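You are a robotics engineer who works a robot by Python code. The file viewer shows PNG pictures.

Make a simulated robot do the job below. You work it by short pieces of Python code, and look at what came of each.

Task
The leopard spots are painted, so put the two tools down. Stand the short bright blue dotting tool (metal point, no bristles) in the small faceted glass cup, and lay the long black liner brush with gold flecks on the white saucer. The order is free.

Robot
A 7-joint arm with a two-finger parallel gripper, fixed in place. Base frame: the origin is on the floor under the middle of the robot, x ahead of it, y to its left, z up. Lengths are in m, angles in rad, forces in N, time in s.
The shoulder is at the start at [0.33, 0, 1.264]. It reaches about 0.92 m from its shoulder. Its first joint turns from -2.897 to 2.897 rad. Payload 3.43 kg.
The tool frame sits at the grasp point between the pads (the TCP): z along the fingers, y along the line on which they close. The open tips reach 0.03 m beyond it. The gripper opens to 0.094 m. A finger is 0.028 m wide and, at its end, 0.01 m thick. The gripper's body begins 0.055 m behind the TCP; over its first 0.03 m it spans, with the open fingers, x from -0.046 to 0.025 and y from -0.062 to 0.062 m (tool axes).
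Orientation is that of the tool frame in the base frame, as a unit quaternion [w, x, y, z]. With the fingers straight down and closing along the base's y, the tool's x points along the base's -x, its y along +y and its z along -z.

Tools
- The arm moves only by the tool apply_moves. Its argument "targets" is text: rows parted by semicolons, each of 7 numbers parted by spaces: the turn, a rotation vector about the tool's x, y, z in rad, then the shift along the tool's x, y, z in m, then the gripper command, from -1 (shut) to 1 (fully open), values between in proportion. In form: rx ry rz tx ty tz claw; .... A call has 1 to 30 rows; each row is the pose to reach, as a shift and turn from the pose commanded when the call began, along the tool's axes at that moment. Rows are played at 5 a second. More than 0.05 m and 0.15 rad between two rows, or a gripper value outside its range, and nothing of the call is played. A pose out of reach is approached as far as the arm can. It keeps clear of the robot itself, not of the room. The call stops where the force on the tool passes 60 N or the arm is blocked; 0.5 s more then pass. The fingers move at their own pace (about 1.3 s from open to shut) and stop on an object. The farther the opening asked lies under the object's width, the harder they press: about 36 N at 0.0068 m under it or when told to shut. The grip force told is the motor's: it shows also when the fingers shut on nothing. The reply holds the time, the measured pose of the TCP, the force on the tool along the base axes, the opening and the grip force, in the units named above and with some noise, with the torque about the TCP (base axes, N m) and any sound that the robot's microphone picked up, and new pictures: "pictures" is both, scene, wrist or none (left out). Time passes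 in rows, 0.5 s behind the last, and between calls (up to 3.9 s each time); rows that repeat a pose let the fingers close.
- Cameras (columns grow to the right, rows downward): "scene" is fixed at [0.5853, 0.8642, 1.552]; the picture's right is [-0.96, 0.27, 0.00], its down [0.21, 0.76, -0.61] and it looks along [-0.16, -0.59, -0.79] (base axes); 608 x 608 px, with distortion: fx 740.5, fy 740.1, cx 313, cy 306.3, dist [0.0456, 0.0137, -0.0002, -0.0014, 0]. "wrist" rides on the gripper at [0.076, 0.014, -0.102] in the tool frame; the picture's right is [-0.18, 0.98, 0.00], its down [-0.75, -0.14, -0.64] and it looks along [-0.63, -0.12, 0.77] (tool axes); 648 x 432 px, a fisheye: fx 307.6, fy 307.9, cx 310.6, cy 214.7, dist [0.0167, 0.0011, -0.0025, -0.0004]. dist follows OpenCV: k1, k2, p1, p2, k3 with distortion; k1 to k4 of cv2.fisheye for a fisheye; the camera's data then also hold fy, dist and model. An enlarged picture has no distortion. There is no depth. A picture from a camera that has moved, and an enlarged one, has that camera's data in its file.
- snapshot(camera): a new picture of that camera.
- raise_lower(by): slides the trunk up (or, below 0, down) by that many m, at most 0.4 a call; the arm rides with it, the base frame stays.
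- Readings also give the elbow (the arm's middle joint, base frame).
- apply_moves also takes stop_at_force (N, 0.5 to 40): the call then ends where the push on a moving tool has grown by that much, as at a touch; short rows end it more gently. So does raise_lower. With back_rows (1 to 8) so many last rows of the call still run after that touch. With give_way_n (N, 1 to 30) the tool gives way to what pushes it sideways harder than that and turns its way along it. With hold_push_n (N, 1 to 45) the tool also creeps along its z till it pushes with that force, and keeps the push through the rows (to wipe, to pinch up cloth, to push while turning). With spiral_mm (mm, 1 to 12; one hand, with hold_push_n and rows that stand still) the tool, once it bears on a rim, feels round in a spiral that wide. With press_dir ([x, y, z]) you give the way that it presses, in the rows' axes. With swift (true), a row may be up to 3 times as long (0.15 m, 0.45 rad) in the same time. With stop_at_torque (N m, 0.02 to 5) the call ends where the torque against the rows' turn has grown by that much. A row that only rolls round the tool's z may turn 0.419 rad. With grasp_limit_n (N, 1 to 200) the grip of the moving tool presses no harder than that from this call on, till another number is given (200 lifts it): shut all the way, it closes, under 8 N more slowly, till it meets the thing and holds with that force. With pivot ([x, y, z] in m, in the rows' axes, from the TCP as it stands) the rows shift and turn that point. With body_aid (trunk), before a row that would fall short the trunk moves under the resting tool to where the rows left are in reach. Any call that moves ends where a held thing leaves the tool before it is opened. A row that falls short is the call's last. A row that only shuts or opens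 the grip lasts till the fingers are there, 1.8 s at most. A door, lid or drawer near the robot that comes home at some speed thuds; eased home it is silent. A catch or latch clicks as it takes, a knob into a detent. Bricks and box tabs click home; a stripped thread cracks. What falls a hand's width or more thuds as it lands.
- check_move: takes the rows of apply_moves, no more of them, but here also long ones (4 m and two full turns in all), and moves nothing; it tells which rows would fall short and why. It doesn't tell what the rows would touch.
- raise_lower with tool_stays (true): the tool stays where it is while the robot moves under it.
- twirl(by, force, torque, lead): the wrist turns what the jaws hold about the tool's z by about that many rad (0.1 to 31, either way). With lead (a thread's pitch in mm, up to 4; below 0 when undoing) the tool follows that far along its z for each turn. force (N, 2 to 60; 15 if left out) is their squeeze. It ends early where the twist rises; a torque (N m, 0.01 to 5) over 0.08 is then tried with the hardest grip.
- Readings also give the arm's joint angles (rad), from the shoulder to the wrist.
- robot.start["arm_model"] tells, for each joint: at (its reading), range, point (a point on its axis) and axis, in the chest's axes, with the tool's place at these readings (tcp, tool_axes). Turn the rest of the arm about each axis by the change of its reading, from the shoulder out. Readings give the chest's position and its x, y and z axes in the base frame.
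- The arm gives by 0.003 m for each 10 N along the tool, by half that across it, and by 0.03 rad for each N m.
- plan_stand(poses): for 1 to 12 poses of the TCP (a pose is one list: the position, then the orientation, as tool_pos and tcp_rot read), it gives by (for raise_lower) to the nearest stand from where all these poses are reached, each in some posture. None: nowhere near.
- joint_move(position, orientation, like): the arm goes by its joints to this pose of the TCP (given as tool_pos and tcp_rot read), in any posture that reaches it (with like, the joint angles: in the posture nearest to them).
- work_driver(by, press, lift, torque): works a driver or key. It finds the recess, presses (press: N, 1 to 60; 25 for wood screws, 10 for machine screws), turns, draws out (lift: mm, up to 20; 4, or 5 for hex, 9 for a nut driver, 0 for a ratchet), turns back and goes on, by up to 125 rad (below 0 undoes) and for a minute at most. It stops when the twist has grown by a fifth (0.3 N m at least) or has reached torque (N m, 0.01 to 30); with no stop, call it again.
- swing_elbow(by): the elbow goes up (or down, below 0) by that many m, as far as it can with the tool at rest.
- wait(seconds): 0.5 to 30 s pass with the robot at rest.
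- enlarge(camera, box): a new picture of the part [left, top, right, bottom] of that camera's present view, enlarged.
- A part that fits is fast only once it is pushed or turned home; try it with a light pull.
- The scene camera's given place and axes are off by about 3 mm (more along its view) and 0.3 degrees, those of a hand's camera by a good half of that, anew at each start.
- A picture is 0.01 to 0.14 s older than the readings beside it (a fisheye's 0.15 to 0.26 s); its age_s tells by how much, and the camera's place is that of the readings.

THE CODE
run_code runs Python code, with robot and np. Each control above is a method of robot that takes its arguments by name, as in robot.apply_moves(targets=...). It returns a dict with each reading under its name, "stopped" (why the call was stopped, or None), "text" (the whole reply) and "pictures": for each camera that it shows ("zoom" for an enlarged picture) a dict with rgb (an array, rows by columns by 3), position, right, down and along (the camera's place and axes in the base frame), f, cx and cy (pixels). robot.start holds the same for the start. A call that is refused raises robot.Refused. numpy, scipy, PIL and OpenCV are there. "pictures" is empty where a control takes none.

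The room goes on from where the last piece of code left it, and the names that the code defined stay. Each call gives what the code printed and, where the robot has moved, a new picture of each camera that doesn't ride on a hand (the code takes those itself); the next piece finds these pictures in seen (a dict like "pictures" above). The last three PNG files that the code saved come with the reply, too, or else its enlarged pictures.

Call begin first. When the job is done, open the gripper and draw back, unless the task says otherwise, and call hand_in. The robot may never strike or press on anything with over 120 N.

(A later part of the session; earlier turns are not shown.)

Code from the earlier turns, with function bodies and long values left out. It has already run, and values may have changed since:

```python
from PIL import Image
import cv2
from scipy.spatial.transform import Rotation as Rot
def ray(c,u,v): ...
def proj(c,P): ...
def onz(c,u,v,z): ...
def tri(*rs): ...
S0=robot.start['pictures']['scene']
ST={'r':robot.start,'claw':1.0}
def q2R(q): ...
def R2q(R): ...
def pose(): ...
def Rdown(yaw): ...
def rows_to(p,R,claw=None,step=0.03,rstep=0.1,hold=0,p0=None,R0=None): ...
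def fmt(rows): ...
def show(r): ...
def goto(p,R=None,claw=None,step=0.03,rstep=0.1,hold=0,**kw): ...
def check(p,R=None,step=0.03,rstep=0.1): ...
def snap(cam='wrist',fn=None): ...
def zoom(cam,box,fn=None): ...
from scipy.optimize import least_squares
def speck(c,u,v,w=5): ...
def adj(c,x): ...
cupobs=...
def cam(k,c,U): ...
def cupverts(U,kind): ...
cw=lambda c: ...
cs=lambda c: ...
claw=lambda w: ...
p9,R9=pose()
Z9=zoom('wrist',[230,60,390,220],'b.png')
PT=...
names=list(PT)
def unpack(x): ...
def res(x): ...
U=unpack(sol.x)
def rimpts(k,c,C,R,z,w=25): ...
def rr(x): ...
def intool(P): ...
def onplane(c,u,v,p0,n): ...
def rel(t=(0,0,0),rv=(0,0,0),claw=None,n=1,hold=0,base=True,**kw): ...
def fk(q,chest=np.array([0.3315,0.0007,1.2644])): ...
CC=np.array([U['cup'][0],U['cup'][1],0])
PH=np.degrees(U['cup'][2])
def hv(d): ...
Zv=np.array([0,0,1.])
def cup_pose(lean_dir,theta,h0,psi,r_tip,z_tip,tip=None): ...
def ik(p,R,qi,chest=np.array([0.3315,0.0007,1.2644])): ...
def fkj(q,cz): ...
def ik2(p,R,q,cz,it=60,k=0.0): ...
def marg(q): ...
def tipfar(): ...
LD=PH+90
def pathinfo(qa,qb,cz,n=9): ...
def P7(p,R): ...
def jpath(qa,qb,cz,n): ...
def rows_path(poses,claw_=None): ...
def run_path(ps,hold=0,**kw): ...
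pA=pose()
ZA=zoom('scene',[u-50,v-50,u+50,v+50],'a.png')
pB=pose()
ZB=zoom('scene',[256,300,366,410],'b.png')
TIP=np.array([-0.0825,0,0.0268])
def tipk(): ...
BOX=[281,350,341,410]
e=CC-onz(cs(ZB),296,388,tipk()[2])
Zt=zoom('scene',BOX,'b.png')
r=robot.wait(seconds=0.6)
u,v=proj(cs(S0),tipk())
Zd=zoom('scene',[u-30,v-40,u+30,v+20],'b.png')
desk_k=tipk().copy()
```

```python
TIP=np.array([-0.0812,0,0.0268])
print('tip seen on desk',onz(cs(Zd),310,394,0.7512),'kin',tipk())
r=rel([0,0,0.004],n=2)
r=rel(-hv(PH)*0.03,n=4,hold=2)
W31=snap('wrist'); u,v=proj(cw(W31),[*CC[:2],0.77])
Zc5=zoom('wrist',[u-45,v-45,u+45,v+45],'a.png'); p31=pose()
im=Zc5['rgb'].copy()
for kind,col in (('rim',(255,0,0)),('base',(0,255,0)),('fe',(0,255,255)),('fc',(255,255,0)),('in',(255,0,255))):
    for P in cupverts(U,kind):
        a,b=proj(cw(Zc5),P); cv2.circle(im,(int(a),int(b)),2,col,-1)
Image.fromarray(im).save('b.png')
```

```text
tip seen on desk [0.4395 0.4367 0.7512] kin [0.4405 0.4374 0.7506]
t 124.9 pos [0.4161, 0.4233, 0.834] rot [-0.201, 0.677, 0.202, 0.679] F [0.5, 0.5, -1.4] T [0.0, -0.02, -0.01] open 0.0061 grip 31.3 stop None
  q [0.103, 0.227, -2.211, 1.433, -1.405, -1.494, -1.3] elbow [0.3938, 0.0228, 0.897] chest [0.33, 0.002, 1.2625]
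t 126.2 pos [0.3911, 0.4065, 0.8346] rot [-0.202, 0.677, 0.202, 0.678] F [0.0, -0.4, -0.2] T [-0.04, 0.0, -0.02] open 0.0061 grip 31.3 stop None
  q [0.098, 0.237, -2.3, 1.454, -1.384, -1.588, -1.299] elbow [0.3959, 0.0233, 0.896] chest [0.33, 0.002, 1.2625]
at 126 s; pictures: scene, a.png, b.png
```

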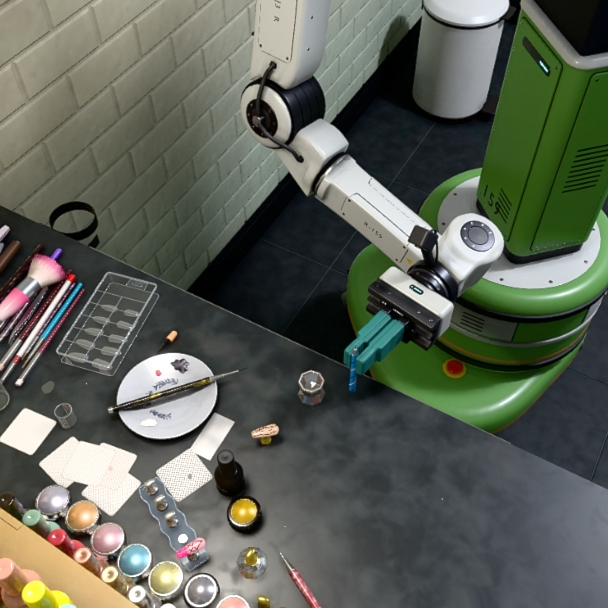

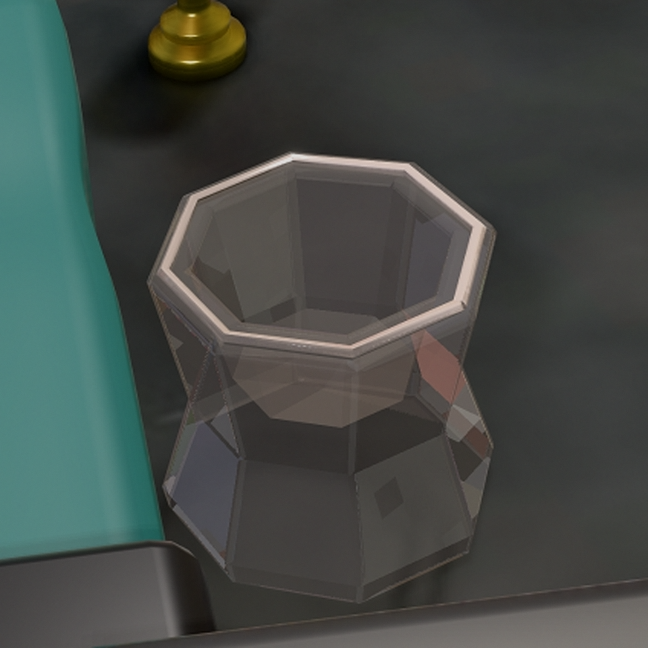

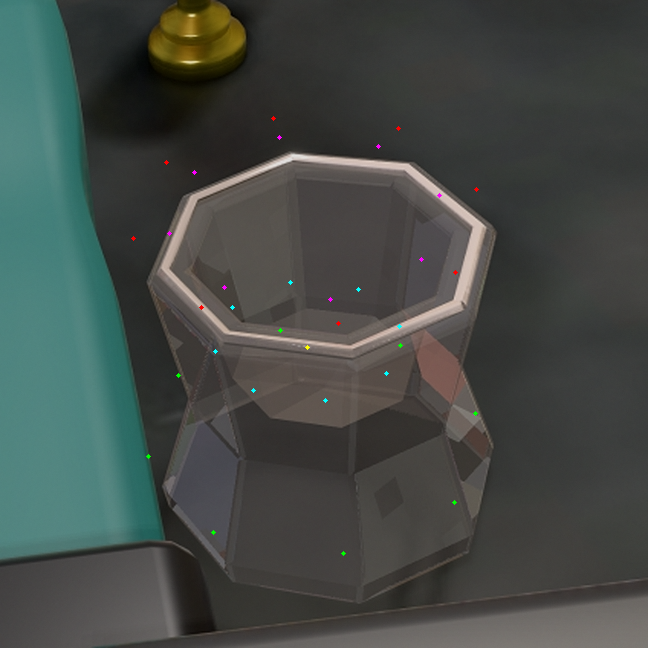

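```python
keys=['1','2','3','4','5','6','7','8','9','a']
cupobs2=cupobs+[('a',Zc5,'rim',[(291,153),(416,164),(496,232),(473,315),(355,360),(217,345),(148,281),(183,196)]),('a',Zc5,'base',[(163,486),(227,569),(360,589),(471,538),(493,448)]),('a',Zc5,'fe',[(340,427),(403,399),(269,419),(232,381),(307,309)])]
Uold=U
def near(V,cc,pts,off):
    q=(V-cc['position'])@np.array([cc['right'],cc['down'],cc['along']]).T
    uv=q[:,:2]/q[:,2:]*cc['f']+[cc['cx'],cc['cy']]
    return [int(np.argmin(((uv+off-np.array(p))**2).sum(1))) for p in pts]
IDX=[near(cupverts(U,kind),cam(k,c,U) if k!='a' else cw(c),pts,np.array([17,35]) if k=='a' else 0) for k,c,kind,pts in cupobs2]
tipobs=[(ZA,pA,(295,491),(294,66)),(ZB,pB,(296,387),(294,59))]
def res(x):
    U=unpack(x);o=[]
    for (k,c,kind,pts),ix in zip(cupobs2,IDX):
        cc=cam(k,c,U);V=cupverts(U,kind)[ix]
        q=(V-cc['position'])@np.array([cc['right'],cc['down'],cc['along']]).T
        uv=q[:,:2]/q[:,2:]*cc['f']+[cc['cx'],cc['cy']]
        o+=list((uv-np.array(pts)).ravel()/3.)
    for n in names:
        for k,c,p in PT[n]:
            o+=list((proj(cam(k,c,U),U['pt'][n])-np.array(p))/(0.5 if 'dist' in c else 1.5))
        if n.startswith('sp'): o.append((U['pt'][n][2]-0.7505)/0.0005)
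    for s,p in ((-1,(179,376)),(1,(429,330))):
        o+=list((proj(adj(Z9,U['w']),p9+R9@np.array([U['fing'][0],s*U['fing'][1],0.03]))-p)/3)
    for z,(p,R),a,b in tipobs:
        o+=list((proj(adj(z,U['s']),p+R@(TIP+[0.0007,0,0]))-a)/5)
    o+=list((proj(adj(Zd,U['s']),[0.4397,0.4377,0.7512])-(310,394))/7)
    o+=list(U['w']/[.003,.003,.003,.002,.002,.002])+list(U['s']/[.005,.005,.005,.003,.003,.005])
    for k in keys:o+=list(U['v'][k]/[.002,.002,.002,.0007,.0007,.0007])
    o.append(U['cup'][-1]); o.append((U['cup'][7]-0.7635)/0.001); o.append((U['cup'][5]-0.7525)/0.001)
    return np.array(o)
x0=np.r_[U['w'],U['s'],np.ravel([U['v'].get(k,np.zeros(6)) for k in keys]),U['cup'],np.ravel([U['pt'][n] for n in names]),U['fing']]
sol=least_squares(res,x0,x_scale=0.001,loss='soft_l1')
U=unpack(sol.x)
for k in ('w','s','v','cup'): print(k,U[k])
print(np.sqrt(np.mean(sol.fun**2)),np.abs(sol.fun).max())
```

```text
w [ 0.0004  0.006   0.001  -0.0003 -0.0011  0.0029]
s [ 0.0021 -0.0018 -0.001  -0.0005  0.0018 -0.0031]
v {'1': array([ 0.0008,  0.0009,  0.0018,  0.0004, -0.0002, -0.0017]), '2': array([ 0.0004,  0.    ,  0.0007,  0.0002, -0.0004,  0.0001]), '3': array([ 0.0001,  0.0001, -0.0011, -0.0005,  0.0001,  0.    ]), '4': array([-0.0007,  0.0011, -0.0022, -0.0008,  0.    ,  0.0006]), '5': array([ 0.0013, -0.0005,  0.0003, -0.0001, -0.0007, -0.0001]), '6': array([-0.0009, -0.0005,  0.0003, -0.0001,  0.0005,  0.0001]), '7': array([-0.0008,  0.0002,  0.0012,  0.0007,  0.0004,  0.    ]), '8': array([-0.0002,  0.0014,  0.0004,  0.0013,  0.0002, -0.0004]), '9': array([-0.0005,  0.0003, -0.0004,  0.0002,  0.0004,  0.0008]), 'a': array([ 0.0008, -0.0016, -0.0008, -0.0007, -0.0009,  0.0001])}
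cup [0.4606 0.4014 0.5739 0.7821 0.0163 0.7527 0.017  0.7649 0.767  0.009
 0.0128 0.    ]
0.8357470232031182 6.323408320028648
at 126 s; pictures: none, as the robot has not moved
```

```python
CC=np.array([U['cup'][0],U['cup'][1],0]); PH=np.degrees(U['cup'][2]); LD=PH+90; lv=hv(LD); hh=hv(PH)
r=rel([0,0,0.05],n=6)
r=goto(*cup_pose(LD,0,PH,0,0,0.803),step=0.01,pictures='none',hold=1)
ps=[cup_pose(LD,th,PH,0,0.0,0.803) for th in np.linspace(0,20,7)[1:]]
r=run_path(ps,hold=1)
p,R=cup_pose(LD,20,PH,0,0.002,0.786)
r=goto(p,R,step=0.004,pictures='none',hold=2)
def cuprel(P): P=P-CC; return np.array([P@lv,P@hh,P[2]])
def lean(): a=pose()[1][:,0]; return np.degrees(np.arctan2(a@lv,a[2])),np.degrees(np.arctan2(a@hh,a[2]))
def look(fn='b.png'):
    Zt=zoom('scene',BOX,fn); print('kin tip',cuprel(tipk()),'lean',np.round(lean(),1),'pred px',proj(cs(Zt),tipk())); return Zt
Zt=look()
W32=snap('wrist','a.png')
```

```text
t 127.8 pos [0.3914, 0.4065, 0.8845] rot [-0.201, 0.678, 0.202, 0.678] F [-0.5, 0.6, -0.7] T [-0.01, 0.01, 0.03] open 0.0061 grip 31.7 stop None
  q [0.096, 0.264, -2.293, 1.621, -1.368, -1.611, -1.449] elbow [0.4041, 0.0173, 0.8998] chest [0.33, 0.002, 1.2625]
t 129.6 pos [0.4379, 0.3866, 0.8853] rot [-0.201, 0.679, 0.2, 0.677] F [0.3, 0.8, -0.1] T [0.0, 0.02, 0.02] open 0.0061 grip 31.2 stop None
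  q [0.187, 0.4, -2.393, 1.705, -1.288, -1.627, -1.407] elbow [0.4517, 0.0045, 0.911] chest [0.33, 0.002, 1.2621]
t 131.2 pos [0.4232, 0.4112, 0.878] rot [-0.079, 0.633, 0.314, 0.703] F [0.0, 0.4, -0.3] T [-0.01, -0.02, -0.04] open 0.0061 grip 30.7 stop None
  q [0.089, 0.318, -2.26, 1.614, -1.323, -1.587, -1.761] elbow [0.4251, 0.022, 0.8996] chest [0.33, 0.002, 1.2621]
t 132.6 pos [0.4221, 0.4126, 0.8633] rot [-0.08, 0.634, 0.313, 0.703] F [-0.8, -0.4, 0.1] T [0.03, -0.04, -0.04] open 0.0061 grip 31.2 stop None
  q [0.08, 0.309, -2.258, 1.564, -1.326, -1.581, -1.716] elbow [0.4202, 0.0224, 0.901] chest [0.33, 0.002, 1.2621]
kin tip [0.0028 0.0005 0.7869] lean [19.8  0. ] pred px [320.6512 311.4126]
at 133 s; pictures: scene, b.png, a.png
```

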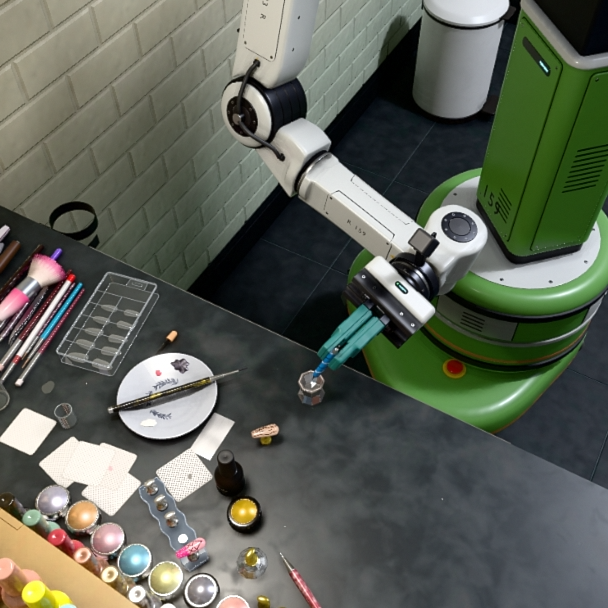

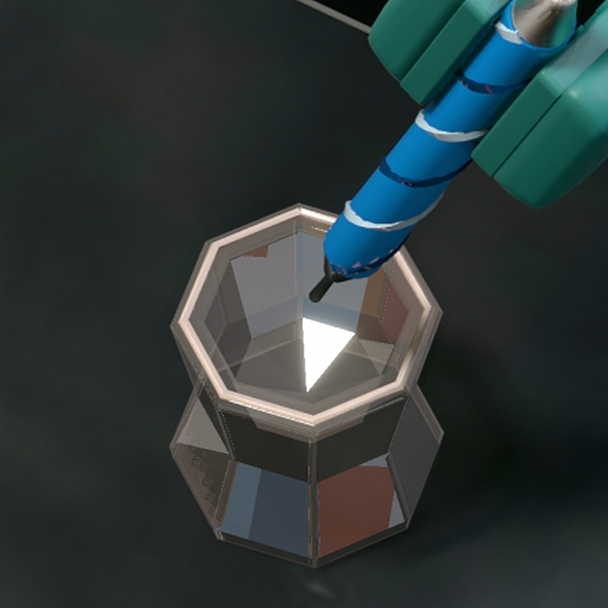

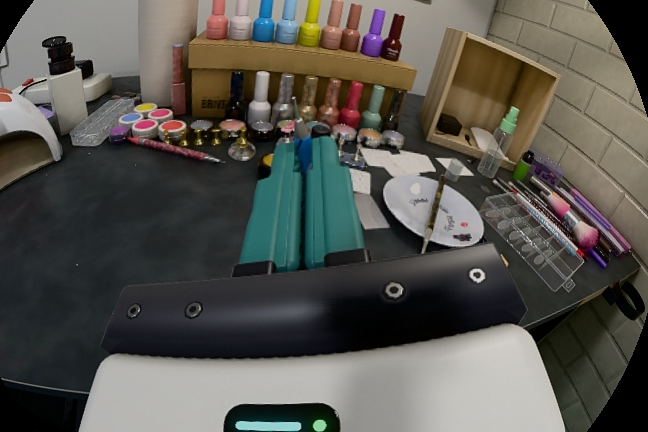

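```python
def seen_tip(Z,u,v,z=None):
    return onz(cs(Z),u,v,tipk()[2]+0.0006 if z is None else z)
Ts=seen_tip(Zt,315,297); print('seen',cuprel(Ts))
def piv(dT,dth=0,n=4,hold=1,**kw):
    # move the tip by dT (base) and add dth degrees of lean about the tip
    p,R=pose(); ax=np.cross(Zv,lv); rows=[]
    for i in range(1,n+1):
        Ri=Rot.from_rotvec(ax*np.radians(dth)*i/n).as_matrix()@R
        pi=p+R@TIP+np.array(dT)*i/n-Ri@TIP
        rows.append(list(Rot.from_matrix(R.T@Ri).as_rotvec())+list(R.T@(pi-p))+[ST['claw']])
    rows+=[rows[-1]]*hold; kw.setdefault('pictures','none')
    r=robot.apply_moves(targets=fmt(rows),**kw); ST['r']=r; show(r); return r
tgt=CC+lv*(-0.004)+Zv*0.772
r=piv(tgt-Ts,8,n=10)
Zt=look()
for rr_,z in ((-0.004,0.772),(-0.008,0.7645),(-0.008,0.7675),(0.0128,0.782)): print(rr_,z,proj(cs(Zt),CC+lv*rr_+Zv*z))
```

```text
seen [ 0.0012 -0.0003  0.7875]
t 135.2 pos [0.4194, 0.4151, 0.8416] rot [-0.031, 0.611, 0.358, 0.706] F [0.9, -0.2, 0.0] T [0.0, 0.01, -0.05] open 0.0061 grip 31.7 stop None
  q [0.047, 0.29, -2.231, 1.487, -1.335, -1.567, -1.799] elbow [0.4158, 0.0258, 0.8996] chest [0.33, 0.002, 1.2621]
kin tip [-0.0041 -0.0005  0.7698] lean [27.9  0.1] pred px [284.7663 349.2214]
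-0.004 0.772 [282.1154 342.4381]
-0.008 0.7645 [258.1849 356.347 ]
-0.008 0.7675 [257.9956 343.4006]
0.0128 0.782 [386.05   377.6729]
at 135 s; pictures: scene, b.png
```

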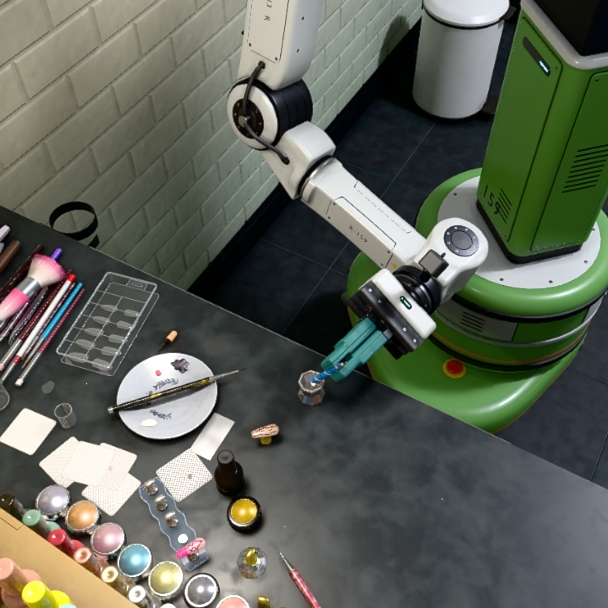

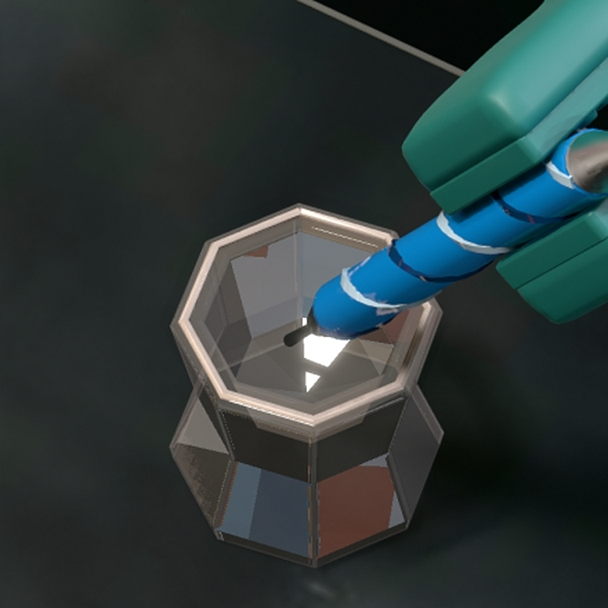

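```python
Zref=zoom('scene',BOX)
def cupshift(Z):
    a=cv2.cvtColor(Zref['rgb'],cv2.COLOR_RGB2GRAY).astype(np.float32); b=cv2.cvtColor(Z['rgb'],cv2.COLOR_RGB2GRAY).astype(np.float32); out=[]
    for (x0_,y0_,x1,y1) in ((165,215,265,330),(200,470,420,575)):
        m=cv2.matchTemplate(b[y0_-25:y1+25,x0_-25:x1+25],a[y0_:y1,x0_:x1],cv2.TM_CCOEFF_NORMED); _,mx,_,loc=cv2.minMaxLoc(m); out.append((loc[0]-25,loc[1]-25,round(mx,2)))
    return out
Ts=seen_tip(Zt,289,341,0.7712); print('seen',cuprel(Ts))
d=CC+lv*(-0.0062)-Ts; d[2]=0
r=piv(d,2,n=3)
Zt=look('a.png'); print(cupshift(Zt))
r=rel([0,0,-0.010],n=20,stop_at_force=1.8)
r=robot.wait(seconds=0.6); ST['r']=r; show(r)
Zt=look('b.png'); print(cupshift(Zt))
```

```text
seen [-0.0038 -0.0011  0.7712]
t 136.3 pos [0.4198, 0.4162, 0.841] rot [-0.017, 0.604, 0.371, 0.706] F [0.3, 0.2, 0.3] T [0.0, 0.01, 0.03] open 0.0061 grip 31.3 stop None
  q [0.042, 0.29, -2.224, 1.482, -1.332, -1.564, -1.836] elbow [0.4158, 0.0258, 0.8996] chest [0.33, 0.002, 1.2621]
kin tip [-0.0062  0.0003  0.7707] lean [30.2  0.2] pred px [266.8945 339.587 ]
[(0, 0, 1.0), (0, 0, 0.99)]
t 140.4 pos [0.4206, 0.418, 0.8345] rot [-0.017, 0.602, 0.371, 0.706] F [0.2, 0.8, 2.1] T [-0.01, -0.11, -0.02] open 0.0061 grip 31.0 stop stopped in row 18: the force on the tool changed by as much as was asked; the commanded pose now lies on the row's line, as far along as the tool got
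  q [0.037, 0.286, -2.22, 1.456, -1.335, -1.56, -1.815] elbow [0.4142, 0.0257, 0.9007] chest [0.33, 0.002, 1.2621]
t 141.1 pos [0.4206, 0.418, 0.8345] rot [-0.016, 0.603, 0.371, 0.706] F [-1.0, -0.5, 2.0] T [-0.04, -0.07, -0.01] open 0.0061 grip 31.0 stop None
  q [0.037, 0.286, -2.22, 1.456, -1.335, -1.56, -1.815] elbow [0.4142, 0.0257, 0.9007] chest [0.33, 0.002, 1.2621]
kin tip [-0.0053  0.002   0.7643] lean [30.3  0.1] pred px [263.4788 380.2699]
[(0, 0, 0.99), (0, 0, 0.96)]
at 141 s; pictures: scene, a.png, b.png
```

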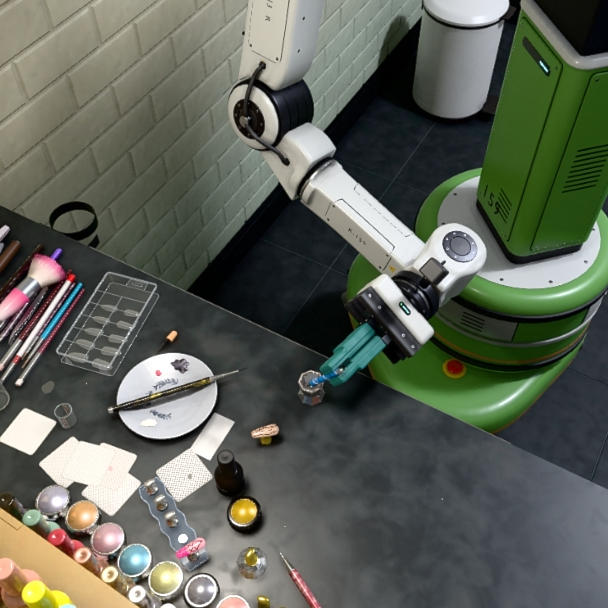

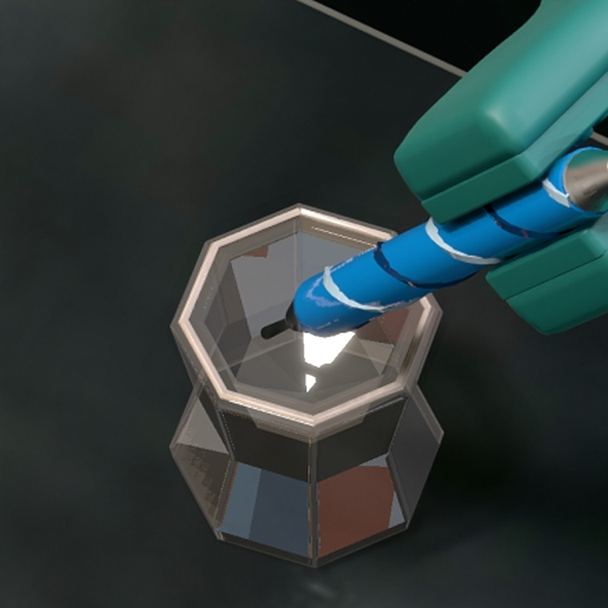

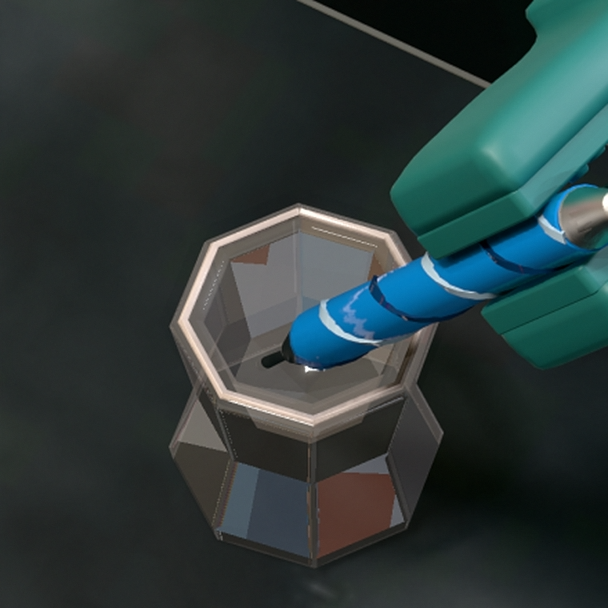

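```python
r=rel([0,0,0.0015],n=2,hold=1)
ims=[]
for i in range(4):
    r=piv(-lv*0.001,1.0,n=1)
    Zt=look('b.png'); s=cupshift(Zt); print(s); ims.append(Zt['rgb'][180:600,140:560])
    if max(abs(s[0][0]),abs(s[0][1]),abs(s[1][0]),abs(s[1][1]))>=1: break
Image.fromarray(np.hstack(ims)).save('a.png')
```

```text
t 141.9 pos [0.4197, 0.4175, 0.8355] rot [-0.017, 0.604, 0.37, 0.706] F [-0.1, -0.7, 0.1] T [0.0, -0.01, 0.05] open 0.0061 grip 31.2 stop None
  q [0.038, 0.286, -2.22, 1.463, -1.333, -1.56, -1.819] elbow [0.4142, 0.0257, 0.9007] chest [0.33, 0.002, 1.2621]
t 142.3 pos [0.4198, 0.4176, 0.8352] rot [-0.013, 0.601, 0.375, 0.706] F [0.1, -0.4, 0.5] T [0.0, -0.02, -0.02] open 0.0061 grip 31.5 stop None
  q [0.037, 0.286, -2.218, 1.461, -1.333, -1.56, -1.833] elbow [0.4142, 0.0257, 0.9007] chest [0.33, 0.002, 1.2621]
kin tip [-0.0059  0.0012  0.7654] lean [30.9  0.1] pred px [264.4977 368.3232]
[(0, 0, 0.99), (-1, 0, 0.9)]
at 142 s; pictures: scene, b.png, a.png
```

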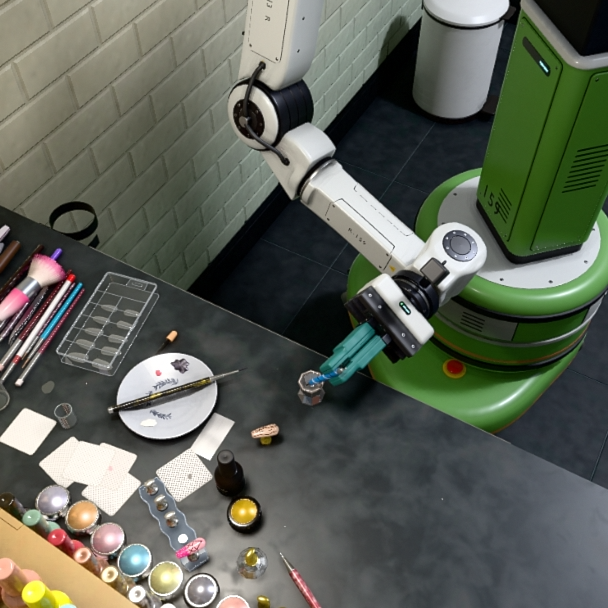

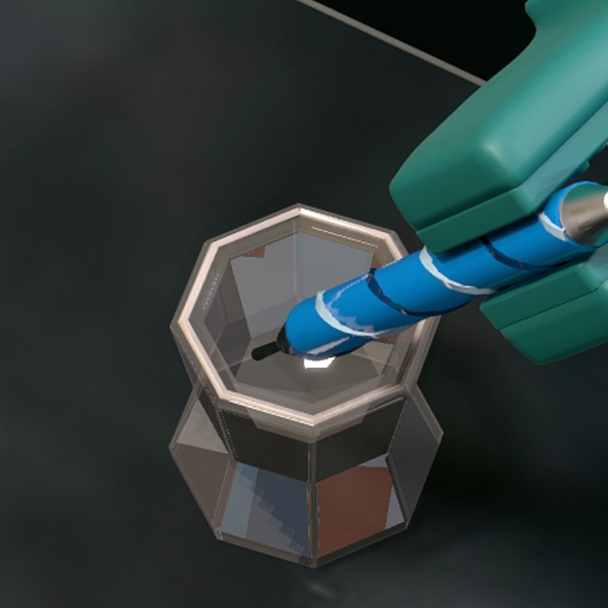

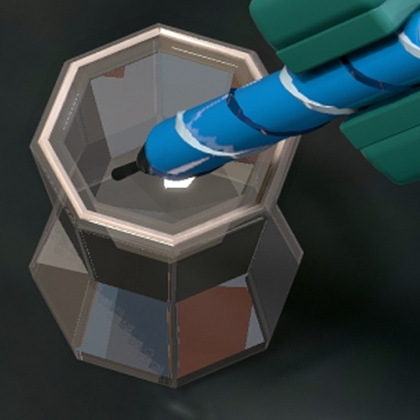

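```python
def cupshift(Z):
    def ed(c):
        g=cv2.GaussianBlur(cv2.cvtColor(c['rgb'],cv2.COLOR_RGB2GRAY).astype(np.float32),(0,0),1.2)
        return np.sqrt(np.hypot(cv2.Sobel(g,cv2.CV_32F,1,0),cv2.Sobel(g,cv2.CV_32F,0,1)))
    a=ed(Zref);b=ed(Z);out=[]
    for (x0_,y0_,x1,y1) in ((165,200,310,300),(200,505,420,575)):
        m=cv2.matchTemplate(b[y0_-25:y1+25,x0_-25:x1+25],a[y0_:y1,x0_:x1],cv2.TM_CCOEFF_NORMED); _,mx,_,loc=cv2.minMaxLoc(m); out.append((loc[0]-25,loc[1]-25,round(mx,2)))
    return out
print(cupshift(Zt), cuprel(seen_tip(Zt,257,353,0.7655)))
ims=[]
for i in range(3):
    r=piv(-lv*0.0007,1.0,n=1)
    Zt=look('b.png'); s=cupshift(Zt); print(s); ims.append(Zt['rgb'][180:600,140:560])
    if max(abs(s[0][0]),abs(s[0][1]))>=2: break
Image.fromarray(np.hstack(ims)).save('a.png')
```

```text
[(0, 0, 0.98), (-1, 0, 0.81)] [-0.008   0.0002  0.7655]
t 142.9 pos [0.4196, 0.4178, 0.8335] rot [-0.006, 0.596, 0.38, 0.707] F [0.2, 0.4, -0.2] T [-0.02, 0.01, -0.01] open 0.0061 grip 31.4 stop None
  q [0.03, 0.283, -2.211, 1.449, -1.34, -1.56, -1.843] elbow [0.4131, 0.0243, 0.9007] chest [0.33, 0.002, 1.2621]
kin tip [-0.007   0.0014  0.7647] lean [32.  -0.1] pred px [256.9595 367.5303]
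[(0, 0, 0.98), (-1, 0, 0.81)]
t 143.4 pos [0.4195, 0.4179, 0.8328] rot [0.0, 0.593, 0.385, 0.707] F [0.2, 0.0, -0.1] T [0.03, 0.03, 0.03] open 0.0061 grip 30.9 stop None
  q [0.024, 0.281, -2.203, 1.447, -1.34, -1.557, -1.864] elbow [0.4135, 0.0266, 0.9005] chest [0.33, 0.002, 1.2621]
kin tip [-0.008   0.0013  0.7647] lean [33.  -0.1] pred px [251.1347 362.4363]
[(-4, -1, 0.97), (-4, -1, 0.74)]
at 143 s; pictures: scene, b.png, a.png
```

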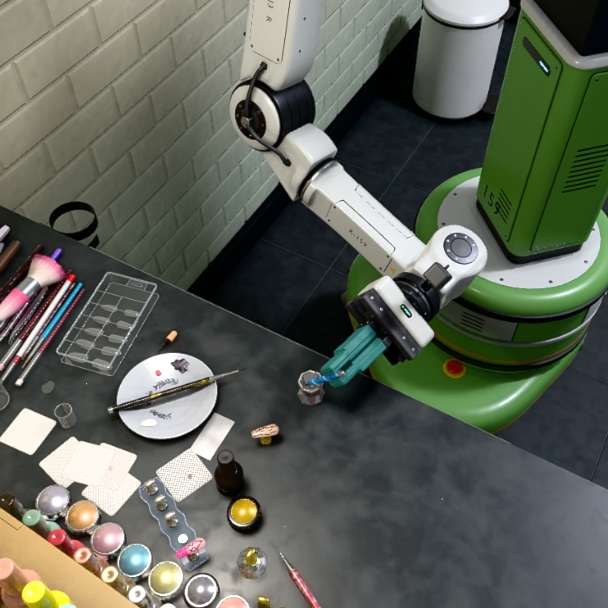

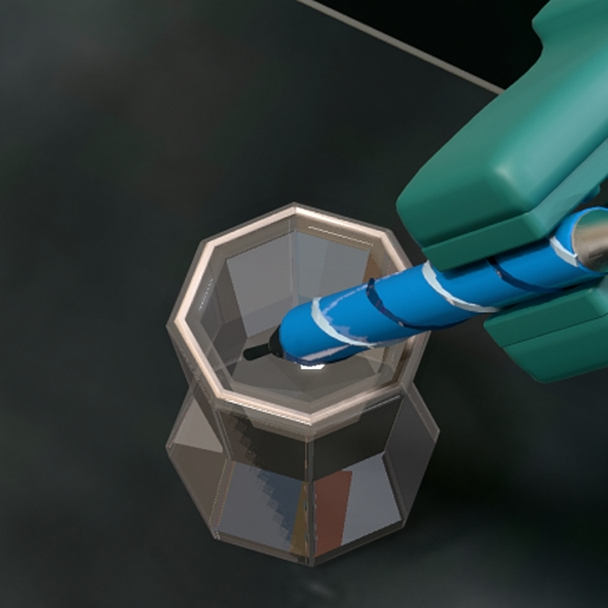

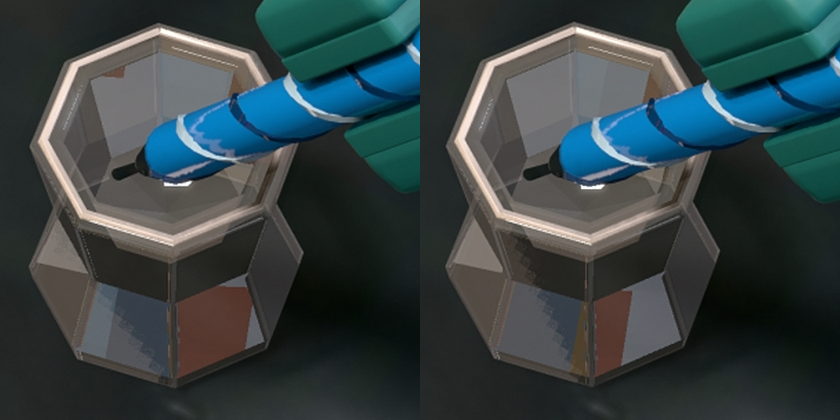

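```python
Zref=Zt
ims=[]
for i in range(7):
    r=piv(np.zeros(3),1.5,n=2)
    Zt=look('b.png'); s=cupshift(Zt); print(s); ims.append(Zt['rgb'][180:600,140:560])
    if max(abs(s[0][0]),abs(s[0][1]))>=2: break
Image.fromarray(np.hstack(ims[-3:])).save('a.png')
W33=snap('wrist','c.png')
```

```text
t 144.3 pos [0.4173, 0.4195, 0.8331] rot [0.009, 0.589, 0.393, 0.706] F [0.1, -0.1, 0.1] T [0.02, 0.02, 0.02] open 0.0061 grip 30.8 stop None
  q [0.021, 0.278, -2.199, 1.443, -1.34, -1.555, -1.887] elbow [0.4128, 0.0318, 0.898] chest [0.33, 0.002, 1.2621]
kin tip [-0.0072  0.0001  0.7661] lean [34.4  0.1] pred px [262.4335 354.2526]
[(0, 0, 0.99), (-1, 0, 0.86)]
t 145.0 pos [0.4182, 0.4192, 0.8308] rot [0.02, 0.583, 0.399, 0.708] F [-0.3, -0.3, -0.1] T [0.0, -0.02, 0.05] open 0.0061 grip 31.8 stop None
  q [0.012, 0.271, -2.187, 1.429, -1.349, -1.553, -1.906] elbow [0.4092, 0.0301, 0.8992] chest [0.33, 0.002, 1.2621]
kin tip [-0.0098  0.0009  0.7652] lean [36.  -0.1] pred px [242.21   349.8387]
[(-1, -1, 0.99), (-1, -1, 0.82)]
t 146.0 pos [0.4162, 0.4215, 0.8302] rot [0.027, 0.579, 0.406, 0.706] F [-0.8, -0.1, -1.3] T [0.01, 0.04, -0.02] open 0.0061 grip 31.4 stop None
  q [0.003, 0.262, -2.171, 1.424, -1.353, -1.546, -1.932] elbow [0.4041, 0.0331, 0.8989] chest [0.33, 0.002, 1.2621]
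kin tip [-0.0081  0.0003  0.7655] lean [37.2  0.1] pred px [255.4846 352.9714]
[(-1, -1, 0.99), (-1, -1, 0.81)]
t 146.8 pos [0.4157, 0.4232, 0.829] rot [0.039, 0.572, 0.415, 0.707] F [-0.3, 0.9, 0.3] T [0.01, 0.0, -0.03] open 0.0061 grip 31.9 stop None
  q [-0.007, 0.255, -2.159, 1.41, -1.36, -1.543, -1.957] elbow [0.4017, 0.0328, 0.9003] chest [0.33, 0.002, 1.2621]
kin tip [-0.0086  0.001   0.7661] lean [39.1 -0. ] pred px [249.3425 352.0517]
[(-1, -1, 0.99), (-1, -1, 0.81)]
t 147.6 pos [0.4142, 0.4255, 0.8278] rot [0.047, 0.567, 0.423, 0.706] F [0.2, 0.4, -0.3] T [-0.01, 0.02, 0.02] open 0.0061 grip 31.5 stop None
  q [-0.014, 0.248, -2.143, 1.403, -1.365, -1.536, -1.979] elbow [0.402, 0.0314, 0.8977] chest [0.33, 0.002, 1.2621]
kin tip [-0.0073  0.0009  0.7661] lean [40.5 -0. ] pred px [257.0828 357.6201]
[(-1, -1, 0.98), (-1, -1, 0.81)]
t 148.5 pos [0.4135, 0.4261, 0.8257] rot [0.056, 0.562, 0.429, 0.704] F [0.2, -0.1, 0.3] T [-0.01, 0.01, 0.01] open 0.0061 grip 31.1 stop None
  q [-0.021, 0.243, -2.133, 1.395, -1.367, -1.532, -2.002] elbow [0.3989, 0.033, 0.8976] chest [0.33, 0.002, 1.2621]
kin tip [-0.0079  0.0005  0.7652] lean [41.9  0.1] pred px [255.7593 356.0804]
[(-1, 0, 0.98), (-1, 0, 0.78)]
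t 149.2 pos [0.4132, 0.4286, 0.8249] rot [0.064, 0.556, 0.436, 0.704] F [-0.8, -0.7, 1.4] T [0.0, -0.01, -0.01] open 0.0061 grip 31.5 stop None
  q [-0.03, 0.236, -2.117, 1.386, -1.375, -1.527, -2.025] elbow [0.3965, 0.0333, 0.8992] chest [0.33, 0.002, 1.2621]
kin tip [-0.0071  0.0018  0.7658] lean [43.3 -0. ] pred px [253.8355 364.315 ]
[(-1, 0, 0.98), (-2, -1, 0.81)]
at 149 s; pictures: scene, b.png, a.png, c.png
```

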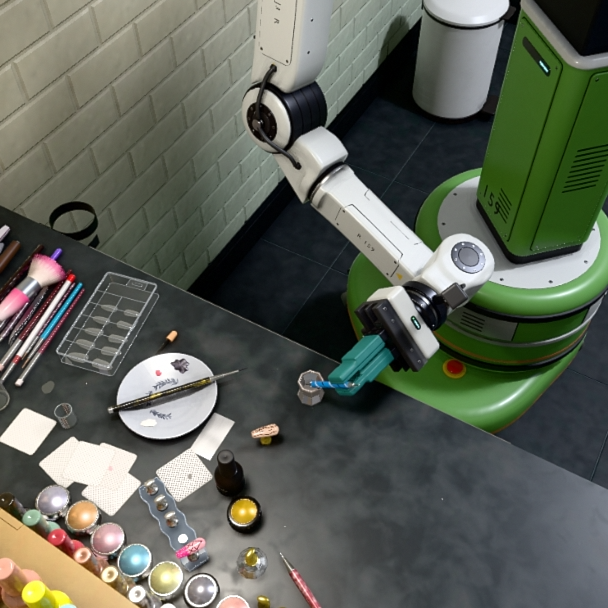

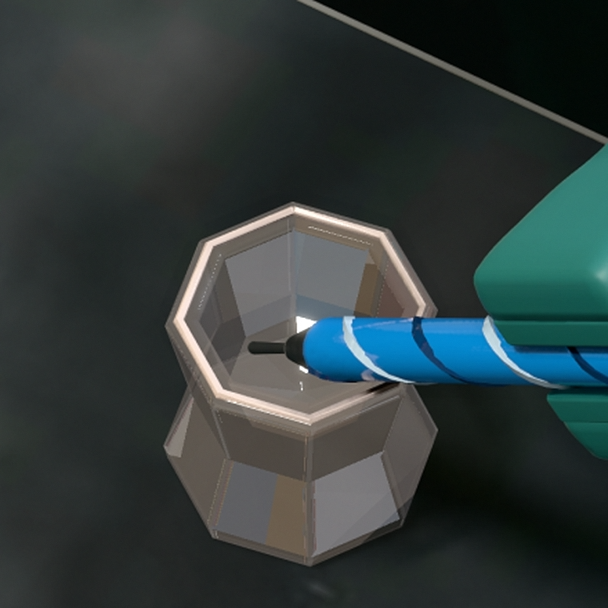

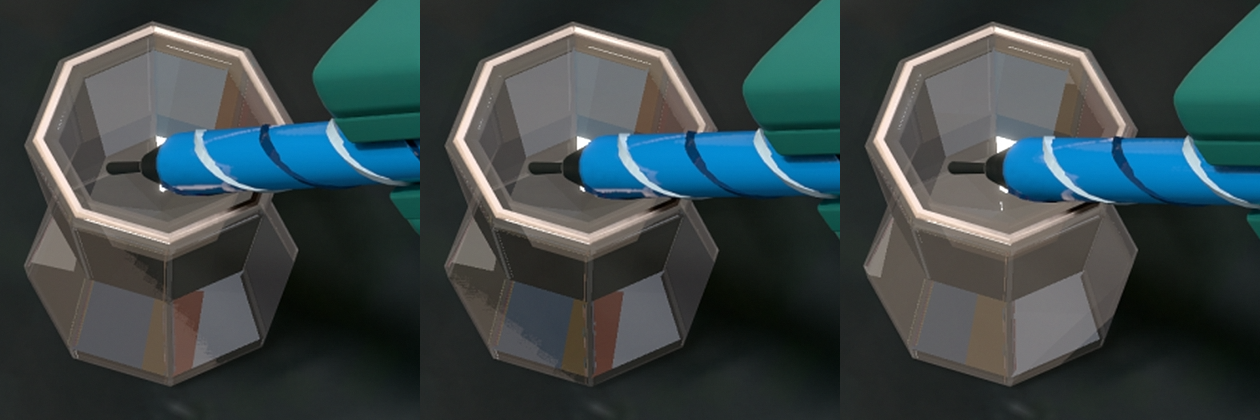

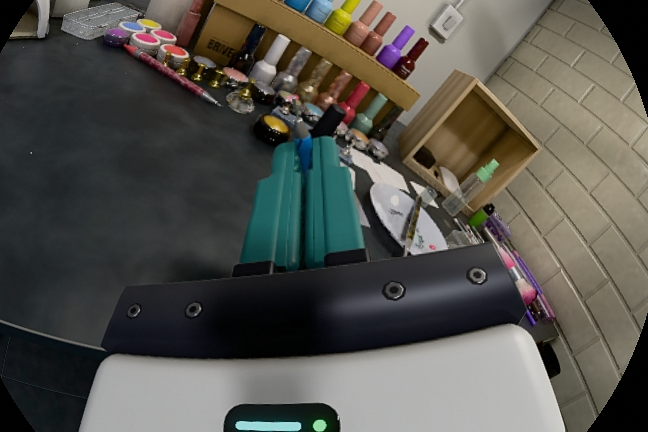

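```python
r=piv(np.zeros(3),-3.5,n=3)
Zt=look('a.png'); print(cupshift(Zt))
r=rel([0,0,-0.003],n=8,stop_at_force=1.5)
r=robot.wait(seconds=0.6); ST['r']=r; show(r)
Zt=look('b.png'); print(cupshift(Zt))
```

```text
t 150.1 pos [0.415, 0.4249, 0.8282] rot [0.044, 0.569, 0.42, 0.705] F [0.7, 1.2, 0.9] T [-0.04, 0.02, -0.01] open 0.0061 grip 31.2 stop None
  q [-0.014, 0.253, -2.149, 1.408, -1.358, -1.539, -1.972] elbow [0.4008, 0.0363, 0.8971] chest [0.33, 0.002, 1.2621]
kin tip [-0.0077  0.0012  0.766 ] lean [40.   0.1] pred px [253.586  357.4194]
[(-2, 0, 0.98), (-2, 0, 0.79)]
t 152.2 pos [0.4145, 0.424, 0.8264] rot [0.045, 0.569, 0.42, 0.706] F [-0.4, 0.0, 1.5] T [-0.03, -0.05, 0.01] open 0.0061 grip 31.0 stop stopped in row 8: the force on the tool changed by as much as was asked; the commanded pose now lies on the row's line, as far along as the tool got
  q [-0.017, 0.251, -2.143, 1.4, -1.361, -1.538, -1.969] elbow [0.4008, 0.0363, 0.8971] chest [0.33, 0.002, 1.2621]
t 152.8 pos [0.4146, 0.424, 0.8264] rot [0.045, 0.569, 0.42, 0.706] F [-0.8, 1.6, 1.7] T [-0.02, -0.04, -0.03] open 0.0061 grip 31.4 stop None
  q [-0.017, 0.251, -2.143, 1.4, -1.361, -1.538, -1.969] elbow [0.4008, 0.0363, 0.8971] chest [0.33, 0.002, 1.2621]
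kin tip [-0.0084  0.0004  0.7643] lean [40.1  0.1] pred px [254.0847 357.4965]
[(-3, 0, 0.98), (-2, -1, 0.76)]
at 153 s; pictures: scene, a.png, b.png
```

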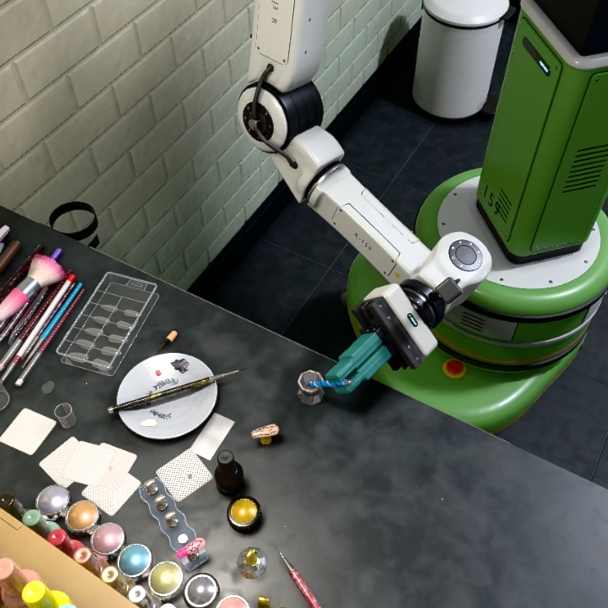

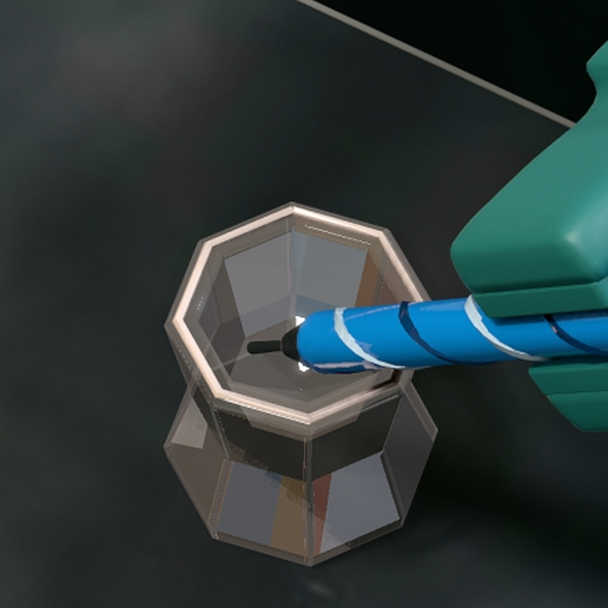

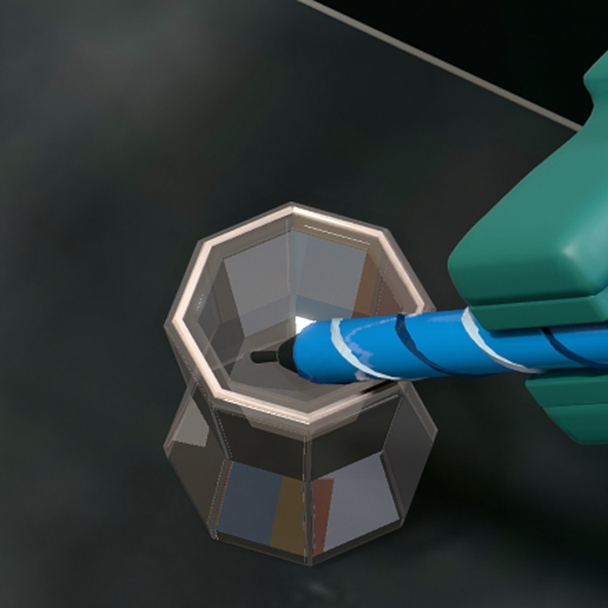

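```python
r=rel([0,0,0.0005],n=1,hold=1)
Zw0=zoom('wrist',[260,85,350,175])
r=rel(claw=claw(0.0115),hold=3)
Zw1=zoom('wrist',[260,85,350,175])
Image.fromarray(np.hstack([Zw0['rgb'],Zw1['rgb']])).save('a.png')
BOX2=[285,345,375,435]
Zt=zoom('scene',BOX2,'b.png')
```

```text
t 153.2 pos [0.4148, 0.4241, 0.8271] rot [0.044, 0.569, 0.42, 0.706] F [-0.5, -0.5, 0.1] T [0.03, 0.01, -0.01] open 0.0061 grip 31.5 stop None
  q [-0.014, 0.255, -2.152, 1.405, -1.358, -1.541, -1.97] elbow [0.4043, 0.0325, 0.8988] chest [0.33, 0.002, 1.262]
t 154.6 pos [0.4149, 0.4242, 0.8268] rot [0.044, 0.569, 0.42, 0.706] F [-0.4, 0.5, 0.2] T [0.01, 0.0, -0.02] open 0.0111 grip 0.1 stop None
  q [-0.014, 0.253, -2.152, 1.405, -1.358, -1.541, -1.969] elbow [0.4043, 0.0325, 0.8988] chest [0.33, 0.002, 1.2621]
at 155 s; pictures: scene, a.png, b.png
```

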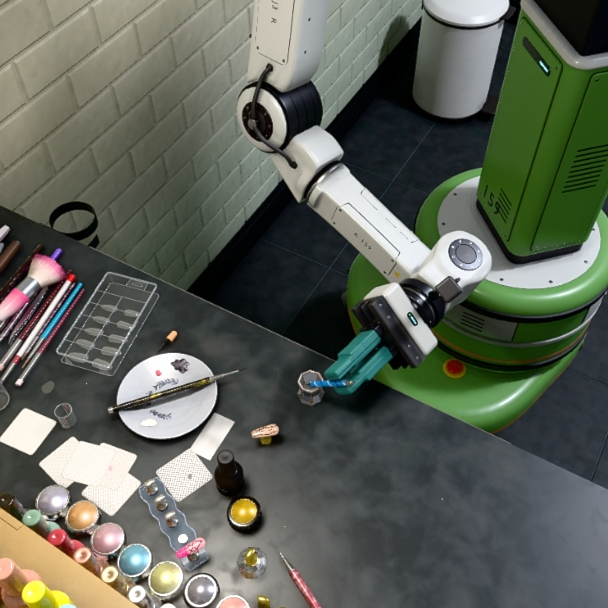

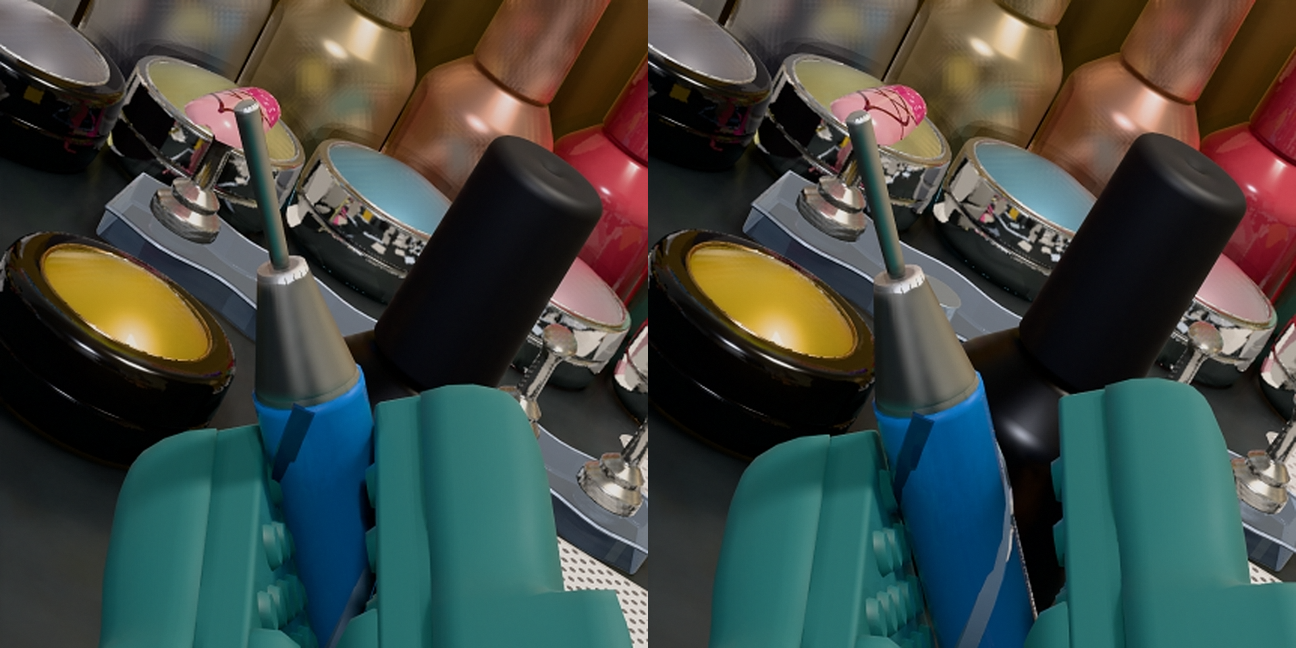

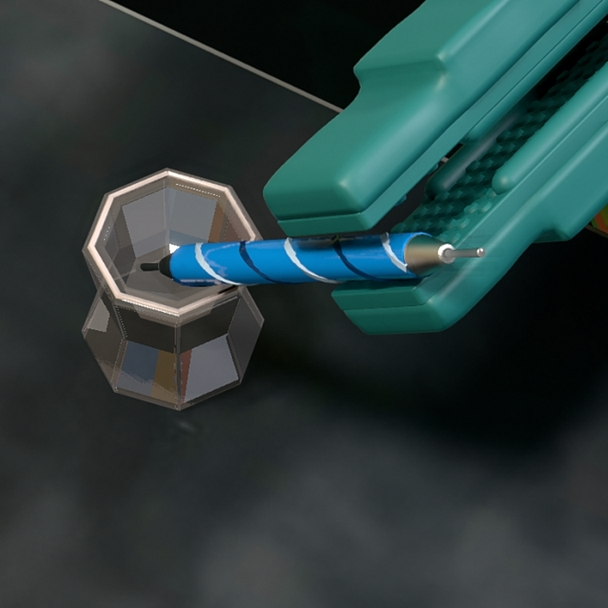

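```python
r=rel(claw=claw(0.0152),hold=3)
Zw2=zoom('wrist',[260,85,350,175])
r=robot.wait(seconds=2); ST['r']=r
Zw3=zoom('wrist',[260,85,350,175])
Image.fromarray(np.hstack([Zw2['rgb'],Zw3['rgb']])).save('a.png')
Zt=zoom('scene',BOX2,'b.png')
```

```text
t 155.8 pos [0.4147, 0.4248, 0.8263] rot [0.044, 0.569, 0.42, 0.706] F [-0.2, 0.9, 0.4] T [0.03, 0.0, -0.02] open 0.0151 grip 0.1 stop None
  q [-0.014, 0.253, -2.15, 1.403, -1.358, -1.541, -1.969] elbow [0.4043, 0.0325, 0.8988] chest [0.33, 0.002, 1.2621]
at 158 s; pictures: scene, a.png, b.png
```

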